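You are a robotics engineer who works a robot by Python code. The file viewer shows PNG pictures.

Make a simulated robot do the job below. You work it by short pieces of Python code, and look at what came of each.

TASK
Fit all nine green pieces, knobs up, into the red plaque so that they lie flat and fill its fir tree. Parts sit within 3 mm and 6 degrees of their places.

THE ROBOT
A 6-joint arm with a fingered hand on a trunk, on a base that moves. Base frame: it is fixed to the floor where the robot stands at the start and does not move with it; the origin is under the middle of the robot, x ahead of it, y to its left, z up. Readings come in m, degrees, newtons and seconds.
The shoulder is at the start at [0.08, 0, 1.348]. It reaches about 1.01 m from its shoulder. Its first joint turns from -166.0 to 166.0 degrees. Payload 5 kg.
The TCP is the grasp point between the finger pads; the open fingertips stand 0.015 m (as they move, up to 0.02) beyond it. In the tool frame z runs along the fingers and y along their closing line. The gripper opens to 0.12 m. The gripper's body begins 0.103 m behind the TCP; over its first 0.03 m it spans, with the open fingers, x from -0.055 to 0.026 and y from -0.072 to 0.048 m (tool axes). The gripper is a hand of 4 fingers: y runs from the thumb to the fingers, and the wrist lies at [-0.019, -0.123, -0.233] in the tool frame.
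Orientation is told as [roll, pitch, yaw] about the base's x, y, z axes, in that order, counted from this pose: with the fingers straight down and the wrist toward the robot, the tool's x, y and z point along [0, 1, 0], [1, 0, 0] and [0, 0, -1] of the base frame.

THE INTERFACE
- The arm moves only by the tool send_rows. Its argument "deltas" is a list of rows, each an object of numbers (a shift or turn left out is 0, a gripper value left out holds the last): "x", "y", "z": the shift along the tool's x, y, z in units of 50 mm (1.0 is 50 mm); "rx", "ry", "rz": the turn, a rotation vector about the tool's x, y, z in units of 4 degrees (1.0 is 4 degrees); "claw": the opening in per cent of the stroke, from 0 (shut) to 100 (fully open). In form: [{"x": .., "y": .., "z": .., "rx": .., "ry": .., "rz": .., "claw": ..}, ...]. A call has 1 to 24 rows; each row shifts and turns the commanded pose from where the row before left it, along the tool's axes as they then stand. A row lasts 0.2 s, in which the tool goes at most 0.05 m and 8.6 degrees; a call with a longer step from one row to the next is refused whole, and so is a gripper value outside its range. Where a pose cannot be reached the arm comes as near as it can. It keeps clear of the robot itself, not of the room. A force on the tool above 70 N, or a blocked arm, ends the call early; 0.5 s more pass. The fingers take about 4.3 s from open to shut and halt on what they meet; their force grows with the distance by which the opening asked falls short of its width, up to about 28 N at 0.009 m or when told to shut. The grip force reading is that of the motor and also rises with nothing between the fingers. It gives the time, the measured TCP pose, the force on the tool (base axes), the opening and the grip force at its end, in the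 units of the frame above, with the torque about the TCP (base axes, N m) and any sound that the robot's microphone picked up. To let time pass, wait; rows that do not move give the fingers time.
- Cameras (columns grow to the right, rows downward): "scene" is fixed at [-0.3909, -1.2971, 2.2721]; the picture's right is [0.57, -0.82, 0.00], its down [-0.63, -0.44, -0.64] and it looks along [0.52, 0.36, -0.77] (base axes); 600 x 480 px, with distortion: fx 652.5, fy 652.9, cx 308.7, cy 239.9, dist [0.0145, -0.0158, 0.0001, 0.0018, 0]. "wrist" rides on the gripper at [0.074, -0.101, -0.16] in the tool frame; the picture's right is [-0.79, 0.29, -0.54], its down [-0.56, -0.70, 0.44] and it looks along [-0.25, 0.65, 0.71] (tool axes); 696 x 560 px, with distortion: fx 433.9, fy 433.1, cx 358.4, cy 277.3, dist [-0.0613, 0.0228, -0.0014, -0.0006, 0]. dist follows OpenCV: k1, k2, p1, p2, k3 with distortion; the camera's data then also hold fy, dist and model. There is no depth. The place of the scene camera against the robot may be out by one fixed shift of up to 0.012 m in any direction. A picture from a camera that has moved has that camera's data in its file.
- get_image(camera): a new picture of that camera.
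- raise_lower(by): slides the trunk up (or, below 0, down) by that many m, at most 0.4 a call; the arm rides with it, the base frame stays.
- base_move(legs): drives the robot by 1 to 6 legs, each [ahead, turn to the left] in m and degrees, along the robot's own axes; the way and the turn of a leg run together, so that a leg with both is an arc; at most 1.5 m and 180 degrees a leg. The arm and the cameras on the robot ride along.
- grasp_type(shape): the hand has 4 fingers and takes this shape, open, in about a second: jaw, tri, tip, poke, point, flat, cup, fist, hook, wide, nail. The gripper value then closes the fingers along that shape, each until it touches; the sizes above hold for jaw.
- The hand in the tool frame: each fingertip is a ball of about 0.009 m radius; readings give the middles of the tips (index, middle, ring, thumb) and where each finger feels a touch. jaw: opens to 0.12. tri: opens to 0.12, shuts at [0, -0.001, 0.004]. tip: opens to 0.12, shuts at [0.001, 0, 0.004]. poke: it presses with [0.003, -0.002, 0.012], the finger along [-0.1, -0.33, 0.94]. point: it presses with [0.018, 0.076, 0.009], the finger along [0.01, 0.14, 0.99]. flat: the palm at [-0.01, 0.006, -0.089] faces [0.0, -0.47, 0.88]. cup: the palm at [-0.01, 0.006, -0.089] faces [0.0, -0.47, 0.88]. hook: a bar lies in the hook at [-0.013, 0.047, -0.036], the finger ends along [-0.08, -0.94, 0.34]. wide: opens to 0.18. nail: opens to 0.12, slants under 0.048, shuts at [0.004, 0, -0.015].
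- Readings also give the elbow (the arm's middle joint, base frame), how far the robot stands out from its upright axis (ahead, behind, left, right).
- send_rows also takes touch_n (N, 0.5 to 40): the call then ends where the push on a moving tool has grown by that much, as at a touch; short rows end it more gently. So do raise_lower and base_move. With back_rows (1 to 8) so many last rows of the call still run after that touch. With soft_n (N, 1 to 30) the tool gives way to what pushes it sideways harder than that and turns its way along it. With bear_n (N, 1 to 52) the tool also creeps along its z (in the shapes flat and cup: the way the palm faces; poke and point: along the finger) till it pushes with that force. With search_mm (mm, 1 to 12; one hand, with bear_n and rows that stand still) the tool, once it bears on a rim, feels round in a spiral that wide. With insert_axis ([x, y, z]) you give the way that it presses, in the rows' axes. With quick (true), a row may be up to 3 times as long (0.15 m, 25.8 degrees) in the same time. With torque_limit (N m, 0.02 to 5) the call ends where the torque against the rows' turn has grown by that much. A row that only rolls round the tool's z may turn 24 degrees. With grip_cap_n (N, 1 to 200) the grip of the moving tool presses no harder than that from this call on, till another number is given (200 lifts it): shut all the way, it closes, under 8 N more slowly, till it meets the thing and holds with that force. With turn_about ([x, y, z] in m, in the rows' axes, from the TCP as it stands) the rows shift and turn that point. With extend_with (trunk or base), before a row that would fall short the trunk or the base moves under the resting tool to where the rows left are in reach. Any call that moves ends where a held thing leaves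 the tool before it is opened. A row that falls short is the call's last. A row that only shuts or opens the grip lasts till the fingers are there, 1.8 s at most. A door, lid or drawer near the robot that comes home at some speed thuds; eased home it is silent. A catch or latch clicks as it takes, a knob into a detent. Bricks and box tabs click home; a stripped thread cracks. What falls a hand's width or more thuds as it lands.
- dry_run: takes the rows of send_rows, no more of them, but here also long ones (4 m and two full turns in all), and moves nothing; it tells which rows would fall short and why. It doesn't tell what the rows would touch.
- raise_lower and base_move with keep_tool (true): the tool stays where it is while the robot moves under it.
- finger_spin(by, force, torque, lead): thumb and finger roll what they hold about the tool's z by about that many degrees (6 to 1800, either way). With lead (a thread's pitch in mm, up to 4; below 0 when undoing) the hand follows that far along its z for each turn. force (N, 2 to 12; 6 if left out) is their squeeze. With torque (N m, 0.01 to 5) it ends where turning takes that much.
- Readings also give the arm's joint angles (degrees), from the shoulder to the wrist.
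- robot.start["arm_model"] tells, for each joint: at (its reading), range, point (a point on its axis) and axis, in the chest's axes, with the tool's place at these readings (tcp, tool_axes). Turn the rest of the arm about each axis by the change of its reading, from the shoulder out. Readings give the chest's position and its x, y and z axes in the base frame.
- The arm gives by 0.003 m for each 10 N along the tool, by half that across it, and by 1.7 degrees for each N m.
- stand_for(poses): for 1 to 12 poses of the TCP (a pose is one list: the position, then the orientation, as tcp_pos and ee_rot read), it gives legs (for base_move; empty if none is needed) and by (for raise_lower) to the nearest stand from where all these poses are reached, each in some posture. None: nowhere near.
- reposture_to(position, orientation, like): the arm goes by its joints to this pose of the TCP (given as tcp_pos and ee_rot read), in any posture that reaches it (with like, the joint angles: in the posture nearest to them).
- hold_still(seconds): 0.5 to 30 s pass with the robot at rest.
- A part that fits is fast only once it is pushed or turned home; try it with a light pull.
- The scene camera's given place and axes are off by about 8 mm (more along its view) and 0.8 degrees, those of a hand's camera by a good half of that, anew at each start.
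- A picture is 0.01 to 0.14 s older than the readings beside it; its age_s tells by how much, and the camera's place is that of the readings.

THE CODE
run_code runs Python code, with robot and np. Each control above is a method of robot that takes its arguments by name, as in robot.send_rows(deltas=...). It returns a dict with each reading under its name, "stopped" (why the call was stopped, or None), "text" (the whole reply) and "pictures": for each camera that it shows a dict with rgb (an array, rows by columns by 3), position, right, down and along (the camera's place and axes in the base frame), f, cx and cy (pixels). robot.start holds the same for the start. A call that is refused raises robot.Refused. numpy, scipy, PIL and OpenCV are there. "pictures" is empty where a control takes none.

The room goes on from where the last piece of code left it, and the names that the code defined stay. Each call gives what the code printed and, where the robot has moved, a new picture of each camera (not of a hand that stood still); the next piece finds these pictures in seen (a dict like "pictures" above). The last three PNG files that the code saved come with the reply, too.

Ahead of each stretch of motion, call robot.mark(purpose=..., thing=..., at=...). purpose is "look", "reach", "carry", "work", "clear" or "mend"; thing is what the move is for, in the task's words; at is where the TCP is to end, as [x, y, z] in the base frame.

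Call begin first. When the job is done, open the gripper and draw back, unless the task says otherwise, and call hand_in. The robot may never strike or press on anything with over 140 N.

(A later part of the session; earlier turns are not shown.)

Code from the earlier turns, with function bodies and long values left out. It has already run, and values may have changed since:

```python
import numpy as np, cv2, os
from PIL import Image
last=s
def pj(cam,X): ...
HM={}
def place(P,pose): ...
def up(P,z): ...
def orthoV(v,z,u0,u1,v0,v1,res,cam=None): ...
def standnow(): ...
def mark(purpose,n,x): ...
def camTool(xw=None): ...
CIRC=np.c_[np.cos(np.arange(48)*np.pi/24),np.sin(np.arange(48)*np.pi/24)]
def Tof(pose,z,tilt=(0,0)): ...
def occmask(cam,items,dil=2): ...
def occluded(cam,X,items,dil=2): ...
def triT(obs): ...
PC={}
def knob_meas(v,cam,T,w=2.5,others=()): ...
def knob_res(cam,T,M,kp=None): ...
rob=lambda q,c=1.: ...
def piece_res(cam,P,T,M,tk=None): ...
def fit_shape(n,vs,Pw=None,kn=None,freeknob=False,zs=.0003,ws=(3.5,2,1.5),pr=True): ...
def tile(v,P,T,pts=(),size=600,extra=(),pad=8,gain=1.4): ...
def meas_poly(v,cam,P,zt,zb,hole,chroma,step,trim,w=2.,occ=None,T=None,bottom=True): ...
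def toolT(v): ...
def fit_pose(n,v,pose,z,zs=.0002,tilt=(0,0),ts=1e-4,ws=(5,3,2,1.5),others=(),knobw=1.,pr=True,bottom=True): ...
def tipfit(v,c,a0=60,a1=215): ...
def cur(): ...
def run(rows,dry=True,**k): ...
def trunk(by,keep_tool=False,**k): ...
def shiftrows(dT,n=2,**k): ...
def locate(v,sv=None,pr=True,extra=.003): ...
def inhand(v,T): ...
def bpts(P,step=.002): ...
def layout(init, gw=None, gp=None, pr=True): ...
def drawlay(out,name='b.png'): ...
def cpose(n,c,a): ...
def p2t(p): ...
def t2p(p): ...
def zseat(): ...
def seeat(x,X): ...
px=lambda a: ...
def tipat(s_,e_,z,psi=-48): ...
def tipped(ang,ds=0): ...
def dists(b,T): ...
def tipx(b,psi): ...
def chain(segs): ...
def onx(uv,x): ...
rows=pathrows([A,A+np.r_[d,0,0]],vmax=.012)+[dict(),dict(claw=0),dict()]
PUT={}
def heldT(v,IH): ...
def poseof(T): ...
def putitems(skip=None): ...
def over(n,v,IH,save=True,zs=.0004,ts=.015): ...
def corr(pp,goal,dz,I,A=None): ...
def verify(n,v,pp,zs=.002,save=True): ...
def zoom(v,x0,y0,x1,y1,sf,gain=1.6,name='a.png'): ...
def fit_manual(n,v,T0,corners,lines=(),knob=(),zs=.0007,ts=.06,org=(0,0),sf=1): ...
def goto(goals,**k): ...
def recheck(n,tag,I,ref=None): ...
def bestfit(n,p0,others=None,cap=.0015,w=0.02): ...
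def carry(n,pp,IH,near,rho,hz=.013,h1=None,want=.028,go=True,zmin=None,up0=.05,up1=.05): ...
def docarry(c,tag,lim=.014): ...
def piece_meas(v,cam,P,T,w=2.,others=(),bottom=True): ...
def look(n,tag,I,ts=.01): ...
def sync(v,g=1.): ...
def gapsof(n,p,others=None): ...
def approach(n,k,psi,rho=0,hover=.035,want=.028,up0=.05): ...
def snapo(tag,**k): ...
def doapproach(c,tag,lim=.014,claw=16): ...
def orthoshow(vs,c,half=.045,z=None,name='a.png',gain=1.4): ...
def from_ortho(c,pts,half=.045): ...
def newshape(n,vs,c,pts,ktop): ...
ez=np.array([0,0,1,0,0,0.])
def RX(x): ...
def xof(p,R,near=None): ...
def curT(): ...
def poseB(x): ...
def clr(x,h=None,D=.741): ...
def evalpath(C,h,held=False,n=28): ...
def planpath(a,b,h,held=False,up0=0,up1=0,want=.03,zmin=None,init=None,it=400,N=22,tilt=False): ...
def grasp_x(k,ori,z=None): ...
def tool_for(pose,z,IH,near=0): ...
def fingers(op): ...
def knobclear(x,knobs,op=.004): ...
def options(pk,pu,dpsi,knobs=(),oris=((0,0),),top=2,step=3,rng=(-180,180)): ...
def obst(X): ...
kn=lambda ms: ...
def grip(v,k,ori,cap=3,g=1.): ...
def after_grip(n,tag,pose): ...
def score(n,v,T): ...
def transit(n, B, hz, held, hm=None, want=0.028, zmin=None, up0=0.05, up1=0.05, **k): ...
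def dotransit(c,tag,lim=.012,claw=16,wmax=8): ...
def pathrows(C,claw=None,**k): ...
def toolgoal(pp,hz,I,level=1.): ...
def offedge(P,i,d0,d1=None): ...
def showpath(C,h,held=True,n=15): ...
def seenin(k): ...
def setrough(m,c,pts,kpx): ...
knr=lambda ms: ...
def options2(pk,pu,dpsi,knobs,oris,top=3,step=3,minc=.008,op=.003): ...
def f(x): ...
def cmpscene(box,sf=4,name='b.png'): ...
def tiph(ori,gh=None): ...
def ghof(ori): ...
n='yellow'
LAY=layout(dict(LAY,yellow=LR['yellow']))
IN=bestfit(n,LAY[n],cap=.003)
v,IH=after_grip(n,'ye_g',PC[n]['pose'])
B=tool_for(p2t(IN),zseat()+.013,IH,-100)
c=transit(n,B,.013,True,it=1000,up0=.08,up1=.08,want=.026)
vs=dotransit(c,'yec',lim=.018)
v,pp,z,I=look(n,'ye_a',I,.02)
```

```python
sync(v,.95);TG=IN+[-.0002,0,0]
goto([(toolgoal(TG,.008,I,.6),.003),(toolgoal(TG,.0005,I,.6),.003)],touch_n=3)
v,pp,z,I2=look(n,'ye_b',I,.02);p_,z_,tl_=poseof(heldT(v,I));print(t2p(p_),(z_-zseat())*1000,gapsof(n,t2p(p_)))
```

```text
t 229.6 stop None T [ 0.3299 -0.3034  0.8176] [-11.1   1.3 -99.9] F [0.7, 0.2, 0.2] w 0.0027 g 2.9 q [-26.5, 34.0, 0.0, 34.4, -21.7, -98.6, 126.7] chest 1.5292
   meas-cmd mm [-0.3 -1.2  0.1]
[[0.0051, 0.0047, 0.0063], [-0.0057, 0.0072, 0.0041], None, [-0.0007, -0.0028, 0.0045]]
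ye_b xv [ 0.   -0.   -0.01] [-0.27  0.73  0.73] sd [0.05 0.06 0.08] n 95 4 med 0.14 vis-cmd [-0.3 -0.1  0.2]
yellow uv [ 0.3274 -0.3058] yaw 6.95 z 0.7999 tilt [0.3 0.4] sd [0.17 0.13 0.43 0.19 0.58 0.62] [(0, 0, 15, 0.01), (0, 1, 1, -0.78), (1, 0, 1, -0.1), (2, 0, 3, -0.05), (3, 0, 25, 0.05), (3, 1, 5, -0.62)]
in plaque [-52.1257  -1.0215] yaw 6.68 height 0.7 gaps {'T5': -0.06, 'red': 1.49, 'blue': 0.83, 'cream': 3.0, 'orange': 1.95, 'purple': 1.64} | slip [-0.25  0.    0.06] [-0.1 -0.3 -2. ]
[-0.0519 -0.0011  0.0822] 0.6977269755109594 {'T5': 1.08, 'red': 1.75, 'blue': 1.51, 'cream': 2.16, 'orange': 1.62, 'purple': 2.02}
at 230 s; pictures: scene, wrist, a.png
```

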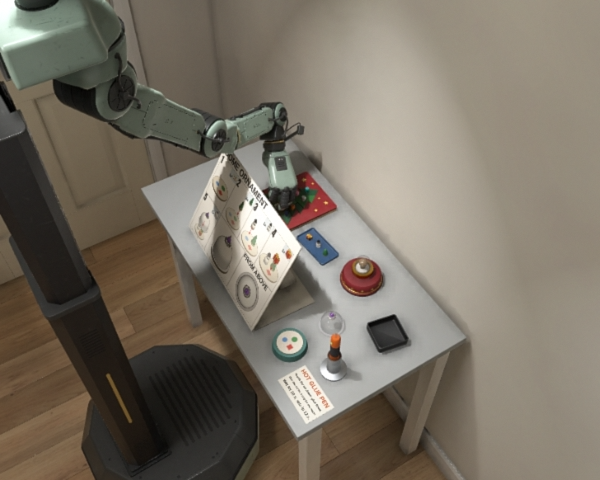

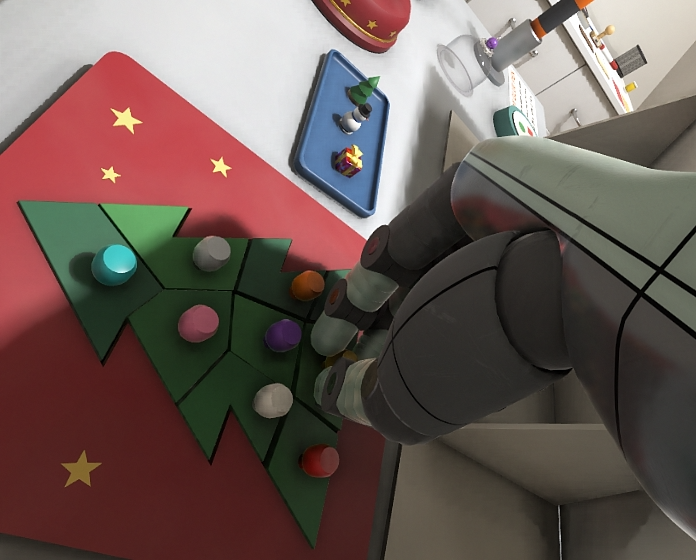

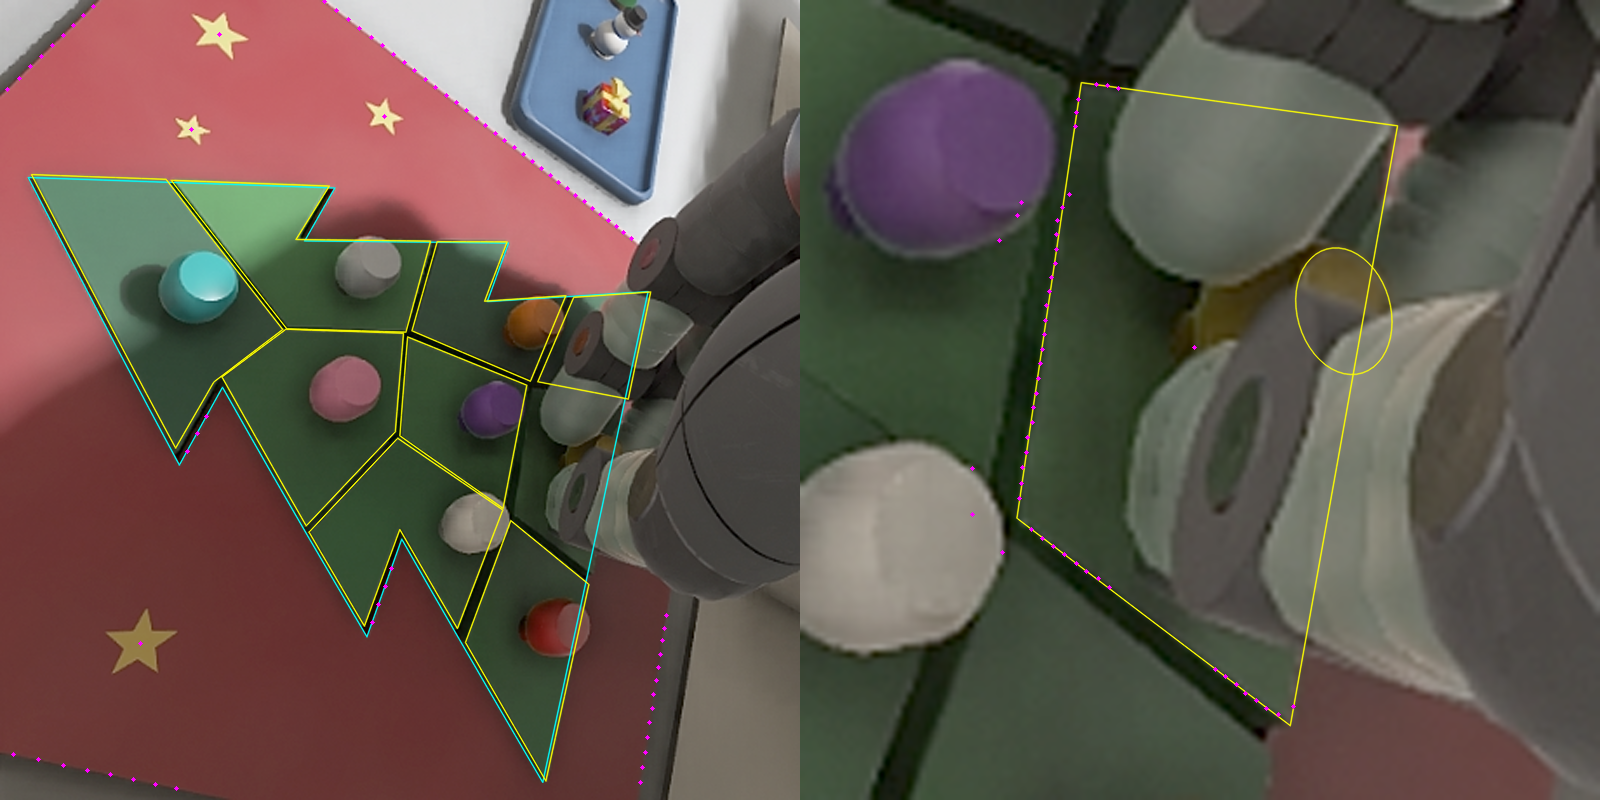

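```python
run(shiftrows([0,0,-.0006],1),touch_n=3)
mark('clear',n,np.array([.335,-.36,.93]));run([dict(claw=12)],dry=False);PUT[n]=pp;print(last['fingertips'],last.get('touch'))
```

```text
t 230.0 stop None T [ 0.3313 -0.3027  0.8176] [-11.1   1.3 -99.9] F [-0.5, -0.7, 0.8] w 0.0027 g 3.2 q [-26.5, 34.2, 0.0, 33.9, -21.7, -98.3, 126.8] chest 1.5292
   meas-cmd mm [ 1.1 -0.4  0.7]
t 231.3 stop None T [ 0.3312 -0.3026  0.8173] [-11.1   1.3 -99.9] F [0.3, 0.9, 0.5] w 0.0135 g 0.0 q [-26.5, 34.2, 0.0, 33.8, -21.7, -98.3, 126.8] chest 1.5292
   meas-cmd mm [ 1.  -0.4  0.4]
[[0.012, 0.016, 0.005], [-0.0105, 0.017, 0.0055], [-0.033, -0.0076, -0.0703], [-0.0013, -0.0176, 0.0035]] None
at 231 s; pictures: scene, wrist
```

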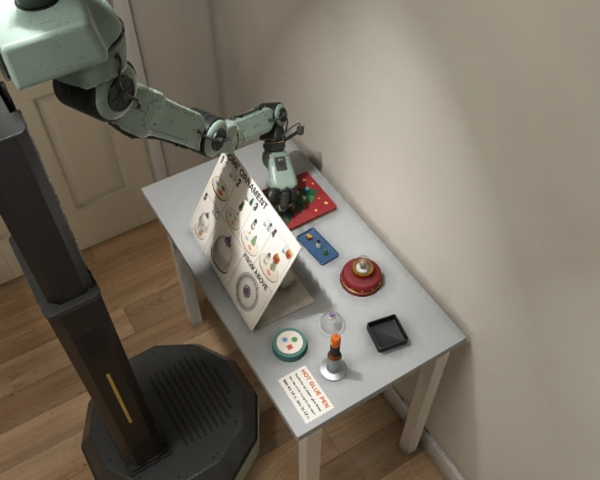

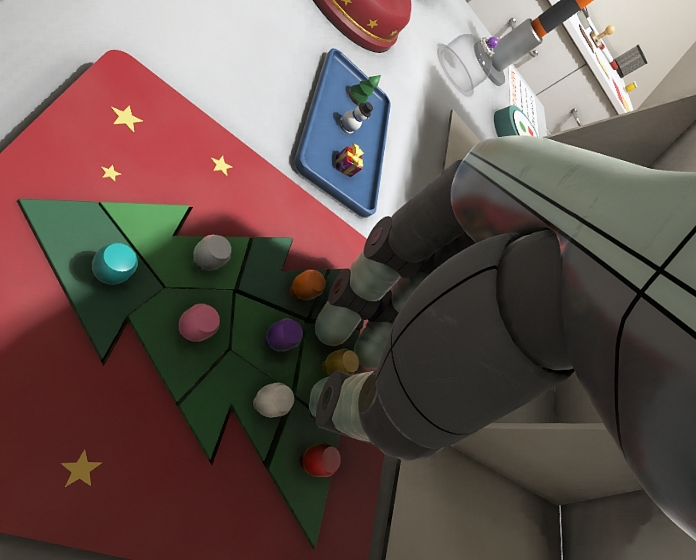

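```python
def visfrac(x):
    Rt,tt=camTool();R=RX(x);cam=(R@Rt,x[:3]+R@tt);out={}
    for m in PUT:
        q=np.round(pj(cam,up(bpts(place(PC[m]['P'],p2t(PUT[m])),.003),zseat()))).astype(int);ok=(q[:,0]>0)&(q[:,0]<695)&(q[:,1]>0)&(q[:,1]<559);q=np.clip(q,0,[695,559]);out[m]=round(float((ok&(HM['t18'][q[:,1],q[:,0]]==0)).mean()),2)
    return out
A=curT();print(A)
for x in([.33,-.302,.90,-100,-11,1],[.325,-.31,.90,-90,-14,1],[.32,-.32,.91,-85,-14,3],[.33,-.33,.93,-80,-12,3],[.34,-.34,.97,-70,-10,6],[.34,-.34,1.0,-65,-8,10]):
    x=np.array(x,float);print(x,clr(x,h=1.529),clr(x,h=1.557),visfrac(x))
```

```text
[  0.3302  -0.3022   0.8169 -99.4844 -11.17     1.5303]
[   0.33    -0.302    0.9   -100.     -11.       1.   ] (-0.5, 'card', 1.529, -2) (-0.5, 'wall', 1.557, 3) {'red': 1.0, 'cyan': 0.9, 'white': 1.0, 'pink': 1.0, 'blue': 1.0, 'cream': 1.0, 'orange': 1.0, 'purple': 1.0, 'yellow': 1.0}
[  0.325  -0.31    0.9   -90.    -14.      1.   ] (-0.5, 'card', 1.529, -1) (-0.5, 'card', 1.557, 4) {'red': 1.0, 'cyan': 0.92, 'white': 1.0, 'pink': 1.0, 'blue': 1.0, 'cream': 1.0, 'orange': 1.0, 'purple': 1.0, 'yellow': 1.0}
[  0.32  -0.32   0.91 -85.   -14.     3.  ] (-0.5, 'card', 1.529, -2) (-0.5, 'card', 1.557, 3) {'red': 1.0, 'cyan': 0.76, 'white': 1.0, 'pink': 1.0, 'blue': 1.0, 'cream': 1.0, 'orange': 1.0, 'purple': 1.0, 'yellow': 1.0}
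[  0.33  -0.33   0.93 -80.   -12.     3.  ] (-0.5, 'card', 1.529, -1) (-0.5, 'card', 1.557, 3) {'red': 0.94, 'cyan': 1.0, 'white': 1.0, 'pink': 1.0, 'blue': 1.0, 'cream': 1.0, 'orange': 1.0, 'purple': 1.0, 'yellow': 1.0}
[  0.34  -0.34   0.97 -70.   -10.     6.  ] (-0.5, 'card', 1.529, -1) (-0.5, 'card', 1.557, 3) {'red': 1.0, 'cyan': 1.0, 'white': 1.0, 'pink': 1.0, 'blue': 1.0, 'cream': 1.0, 'orange': 1.0, 'purple': 1.0, 'yellow': 1.0}
[  0.34  -0.34   1.   -65.    -8.    10.  ] (-0.5, 'card', 1.529, -2) (-0.5, 'card', 1.557, 1) {'red': 1.0, 'cyan': 1.0, 'white': 1.0, 'pink': 1.0, 'blue': 1.0, 'cream': 1.0, 'orange': 1.0, 'purple': 1.0, 'yellow': 1.0}
at 231 s; pictures: none, as the robot has not moved
```

```python
Bf=np.array([.335,-.325,.96,-76,-9,17.]);M=A+ez*.10;M[3:]=[-88,-10,12]
C=[A,A+ez*.03,A+ez*.055,M,Bf]; showpath(C,1.529,n=12); print(visfrac(Bf))
```

```text
[  0.33   -0.302   0.817 -99.484 -11.17    1.53 ] [-26.  34.   0.  34. -22. -99. 127.] 28 card 16 82 card
[  0.33   -0.302   0.828 -99.451 -11.167   1.56 ] [ -26.   32.    0.   39.  -22. -102.  125.] 28 card 13 84 card
[  0.33   -0.302   0.838 -99.233 -11.145   1.753] [ -26.   31.    0.   44.  -22. -104.  124.] 29 card 11 88 card
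[  0.33   -0.302   0.849 -98.677 -11.089   2.234] [ -26.   30.    0.   49.  -22. -107.  122.] 31 card 8 92 card
[  0.33   -0.303   0.861 -97.668 -10.989   3.082] [ -26.   28.    0.   54.  -23. -109.  120.] 34 card 6 96 card
[  0.33   -0.303   0.873 -96.129 -10.838   4.336] [ -26.   26.    0.   59.  -23. -111.  117.] 37 card 4 100 card
[  0.331  -0.304   0.886 -94.017 -10.633   5.989] [ -25.   25.    0.   64.  -23. -113.  114.] 42 card 2 105 card
[  0.331  -0.306   0.899 -91.328 -10.376   7.992] [ -25.   23.    0.   70.  -23. -114.  110.] 47 card 1 110 card
[  0.332  -0.309   0.914 -88.095 -10.072  10.252] [ -24.   21.    0.   75.  -23. -115.  105.] 54 card 0 116 card
[  0.332  -0.312   0.929 -84.386  -9.732  12.633] [ -23.   20.    0.   80.  -22. -116.  100.] 61 card -1 119 card
[  0.333  -0.318   0.944 -80.307  -9.368  14.957] [ -22.   19.    0.   85.  -22. -117.   94.] 67 card -2 121 card
[  0.335  -0.325   0.96  -76.     -9.     17.   ] [ -20.   18.    0.   89.  -21. -117.   88.] 74 card -2 122 card
{'red': 1.0, 'cyan': 1.0, 'white': 1.0, 'pink': 1.0, 'blue': 1.0, 'cream': 1.0, 'orange': 1.0, 'purple': 1.0, 'yellow': 1.0}
at 231 s; pictures: none, as the robot has not moved
```

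```python
Bf=np.array([.335,-.325,.96,-74,-9,17.]);h2=1.557;A2=A+ez*(h2-standnow()[3]);M=A2+ez*.06;M[3:]=[-90,-10,9];C=[A2,M,Bf];E=evalpath(C,h2,False,30);print(E[:,0].min(),E[:,1].min())
assert E[:,0].min()>.025 and E[:,1].min()>2.5
mark('clear',n,Bf);trunk(h2-standnow()[3]);va=snapo('end_0')
C[0]=curT();rows=pathrows(C,vmax=.02,wmax=5)
for r_ in rows[1:]: r_['claw']=100.
run(rows+[dict(claw=100.)]*6);vb=snapo('end_1',scene=True);print(last['text'])
```

```text
0.04992379721603281 2.3111452735967917
Traceback (most recent call last):
  File "code160", line 2, in <module>
    assert E[:,0].min()>.025 and E[:,1].min()>2.5
           ^^^^^^^^^^^^^^^^^^^^^^^^^^^^^^^^^^^^^^
AssertionError
at 231 s; pictures: none, as the robot has not moved
```

```python
Bf=np.array([.335,-.325,.96,-68,-9,17.]);M[3:]=[-87,-10,9];C=[A2,M,Bf];E=evalpath(C,h2,False,30);print(E[:,0].min(),E[:,1].min(),visfrac(Bf))
assert E[:,0].min()>.025 and E[:,1].min()>2.5
mark('clear',n,Bf);trunk(h2-standnow()[3]);va=snapo('end_0')
C[0]=curT();rows=pathrows(C,vmax=.02,wmax=5)
for r_ in rows[1:]: r_['claw']=100.
run(rows+[dict(claw=100.)]*6);vb=snapo('end_1',scene=True);print(last['text'])
```

```text
0.049077026242818914 4.000370773559974 {'red': 1.0, 'cyan': 1.0, 'white': 1.0, 'pink': 1.0, 'blue': 1.0, 'cream': 1.0, 'orange': 1.0, 'purple': 1.0, 'yellow': 1.0}
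t 232.3 stop None T [ 0.3302 -0.3032  0.8455] [-11.1   1.3 -99.9] F [-0.4, -0.7, -0.3] w 0.0136 g 0.0 q [-26.6, 34.2, 0.0, 33.8, -21.7, -98.3, 126.9] chest 1.5574
   meas-cmd mm [ 0.  -1.   0.8]
end_0 xv [ 0.04 -0.05 -0.  ] [ 0.69  1.71 -0.  ] sd [0.07 0.08 0.09] n 100 4 med 0.11 vis-cmd [-0.4  0.5 -0.4]
t 235.4 stop None T [ 0.3348 -0.3249  0.9595] [ -9.6  16.6 -70.7] F [0.0, 0.0, -0.9] w 0.1127 g 0.0 q [-20.6, 16.6, 0.0, 86.7, -21.6, -111.1, 82.0] chest 1.5574
   meas-cmd mm [-0.2  0.1 -0.5]
end_1 xv [0.11 0.03 0.09] [-0.26  1.47  1.63] sd [0.25 0.23 0.12] n 178 5 med 0.12 vis-cmd [-1.7  0.7  0.5]
t: 235.4
tcp_pos: [0.6573, -0.5111, 0.9595]
ee_rot: [-9.6, 16.6, -94.5]
contact_force: [0.0, 0.0, -0.9]
mean force: [0.06, 0.09, -0.05]
torque: [-0.02, -0.03, -0.02]
width: 0.1127
gripper_force: 0.0
shape: tri
fingertips: [[0.0104, 0.0665, 0.0051], [-0.0101, 0.0688, 0.0056], [-0.0335, -0.0096, -0.0646], [-0.0009, -0.0703, 0.0018]]
joint angles: [-20.6, 16.6, 0.0, 86.7, -21.6, -111.1, 82.0]
elbow: [0.3397, -0.455, 1.1769]
joints allow a turn about the tool's z of: [10.0, -220.0]
trunk travel left (down, up): [-0.837, 0.003]
robot x, y, heading: [0.1146, -0.4185, -22.1]
stands out: [0.636, 0.296, 0.338, 0.338]
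chest position: [0.1155, -0.4183, 1.5574]
chest axes: [[0.9259, -0.3779, 0.0], [0.3779, 0.9259, 0.0], [0.0, 0.0, 1.0]]
at 237 s; pictures: scene, wrist
```

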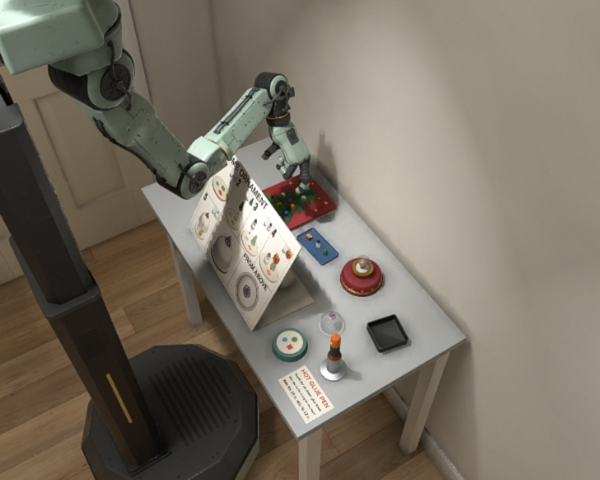

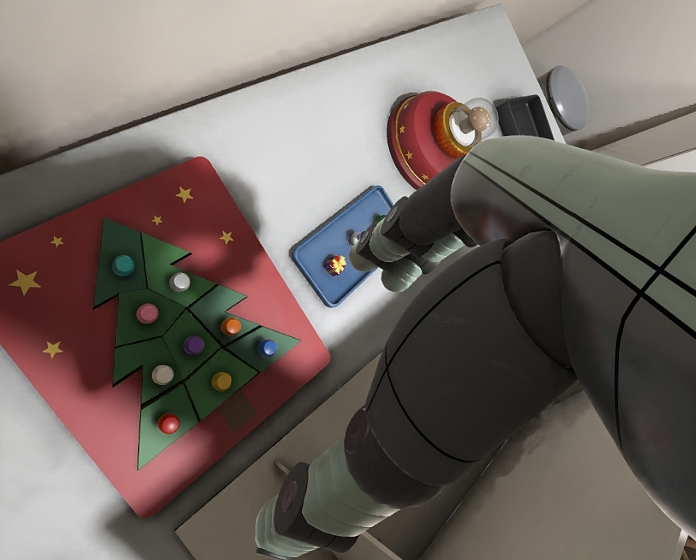

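```python
def orthoT(v,z,knobs=False):
    u0,u1,v0,v1=.305,.475,-.39,-.22;s=.00019;o=orthoV(v,z,u0,u1,v0,v1,s)[0];o=np.ascontiguousarray(np.clip(255*(o/255.)**(1/1.8),0,255).astype(np.uint8))
    px=lambda P:np.round(np.c_[(v1-P[:,1])/s,(u1-P[:,0])/s]*16).astype(np.int32)
    for m in LAY:
        P=CIRC*.0052+p2t(LAY[m])[:2] if knobs else place(PC[m]['P'],p2t(LAY[m]));cv2.polylines(o,[px(P)],True,(255,255,0),1,cv2.LINE_AA,4)
    return o
Image.fromarray(np.hstack([orthoT(va,zseat()),orthoT(vb,zseat())])).save('a.png')
Image.fromarray(np.hstack([orthoT(va,zseat()+.017,True),orthoT(vb,zseat()+.017,True)])).save('c.png')
cmpscene((140,130,470,440),2.7,'b.png')
```

```text
at 240 s; pictures: a.png, c.png, b.png
```

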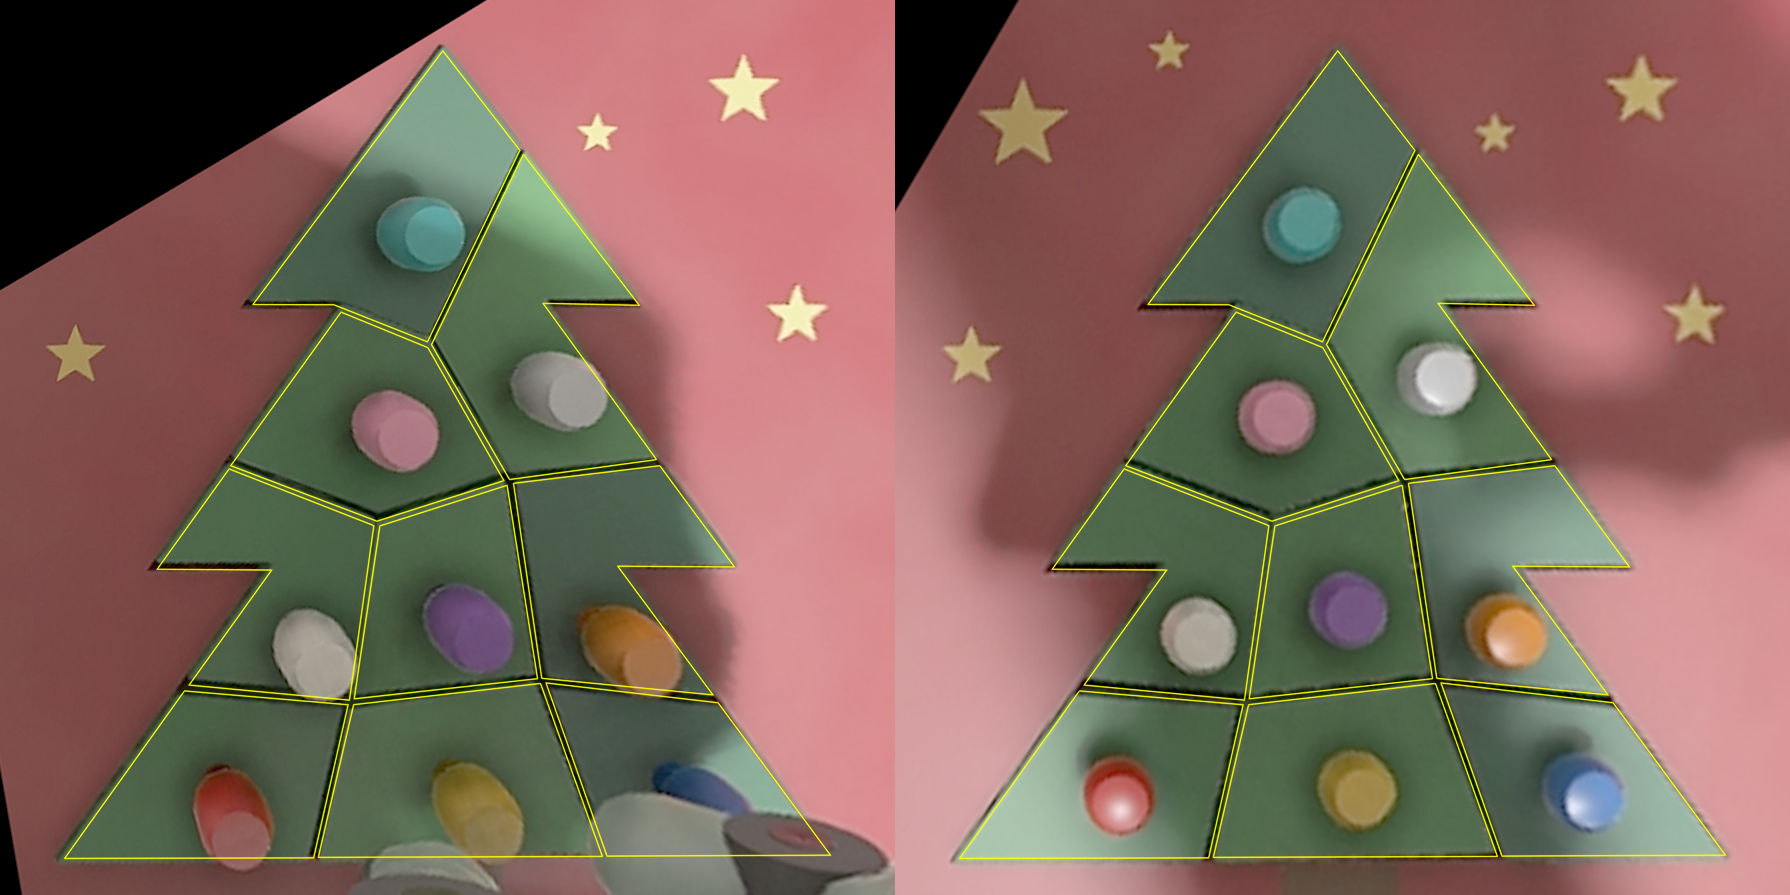

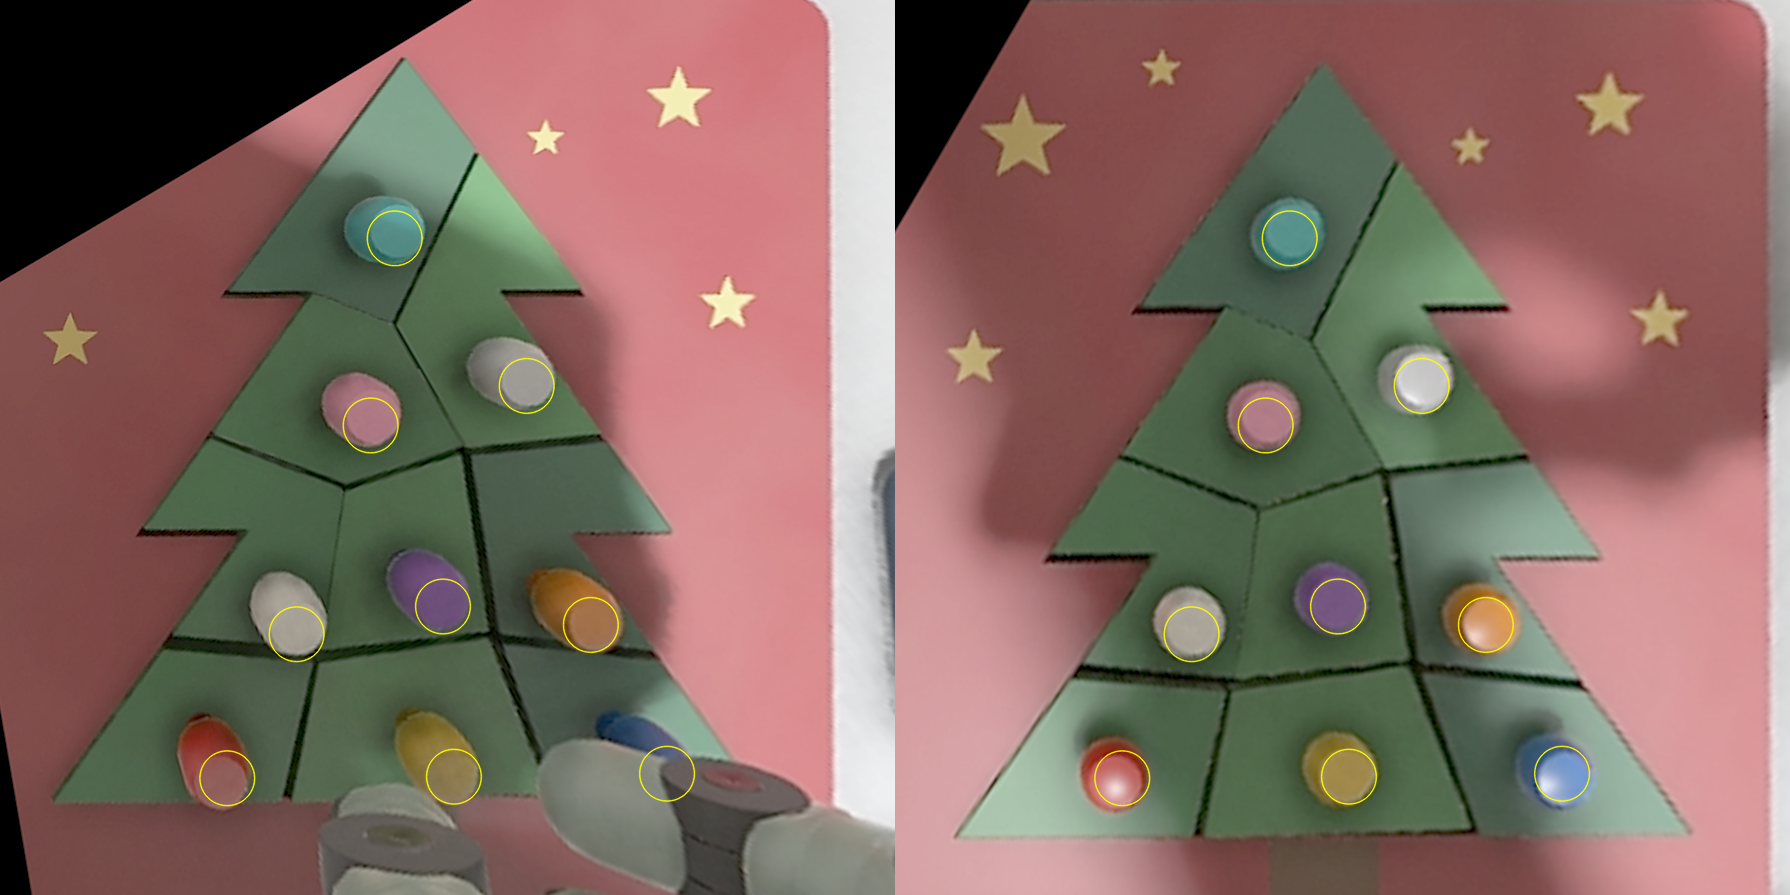

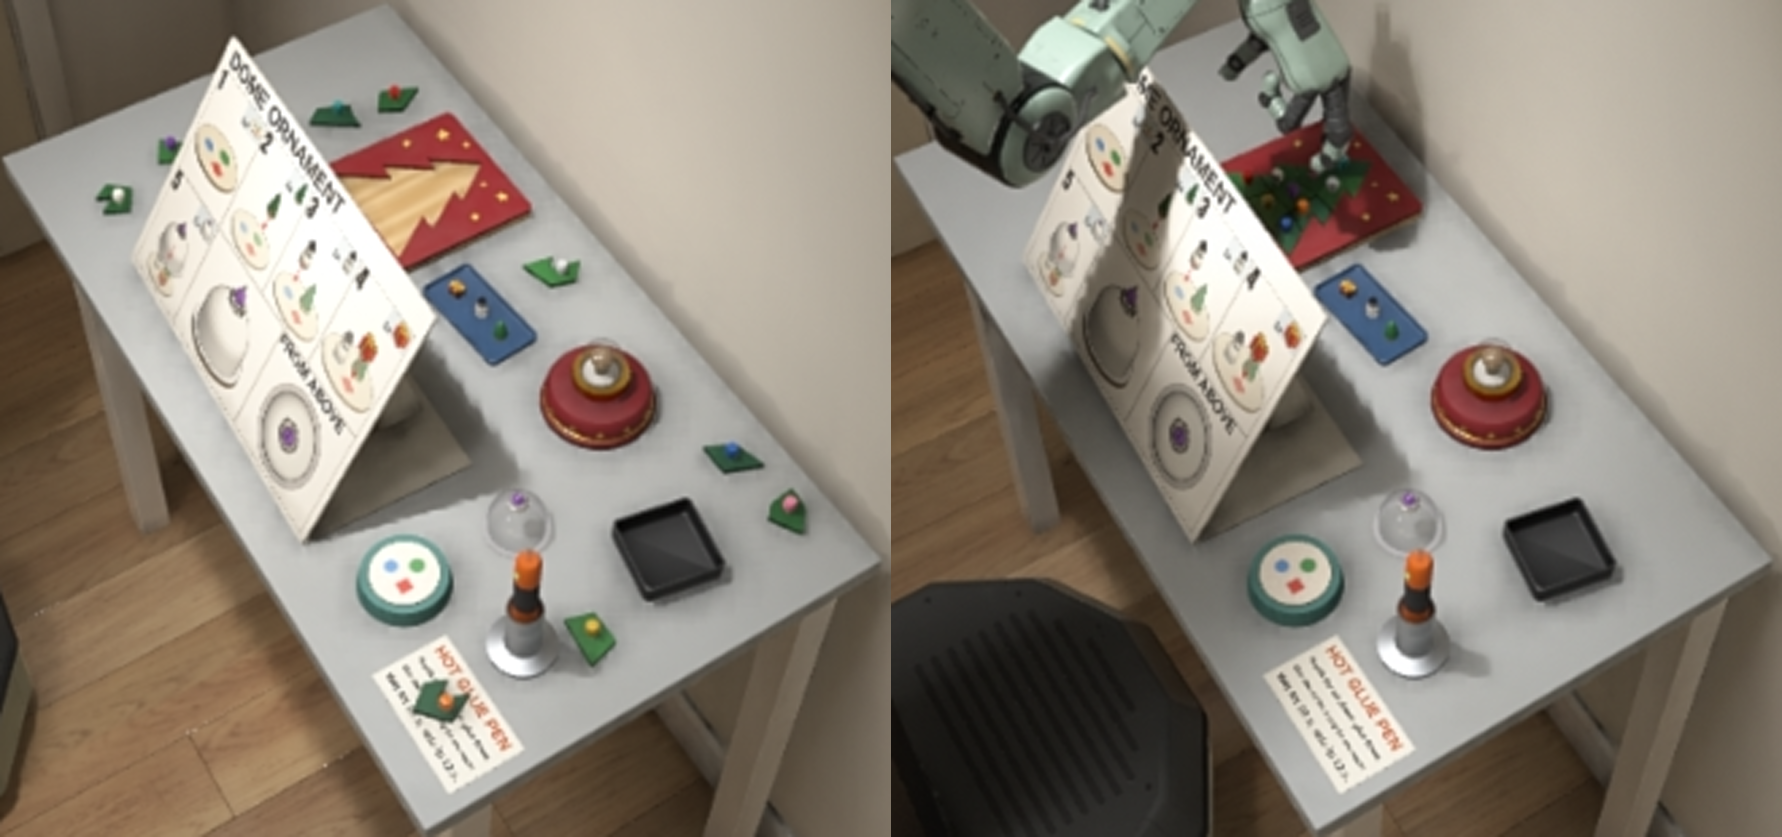

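Request:
hand_in()

```text
Handed in.
```

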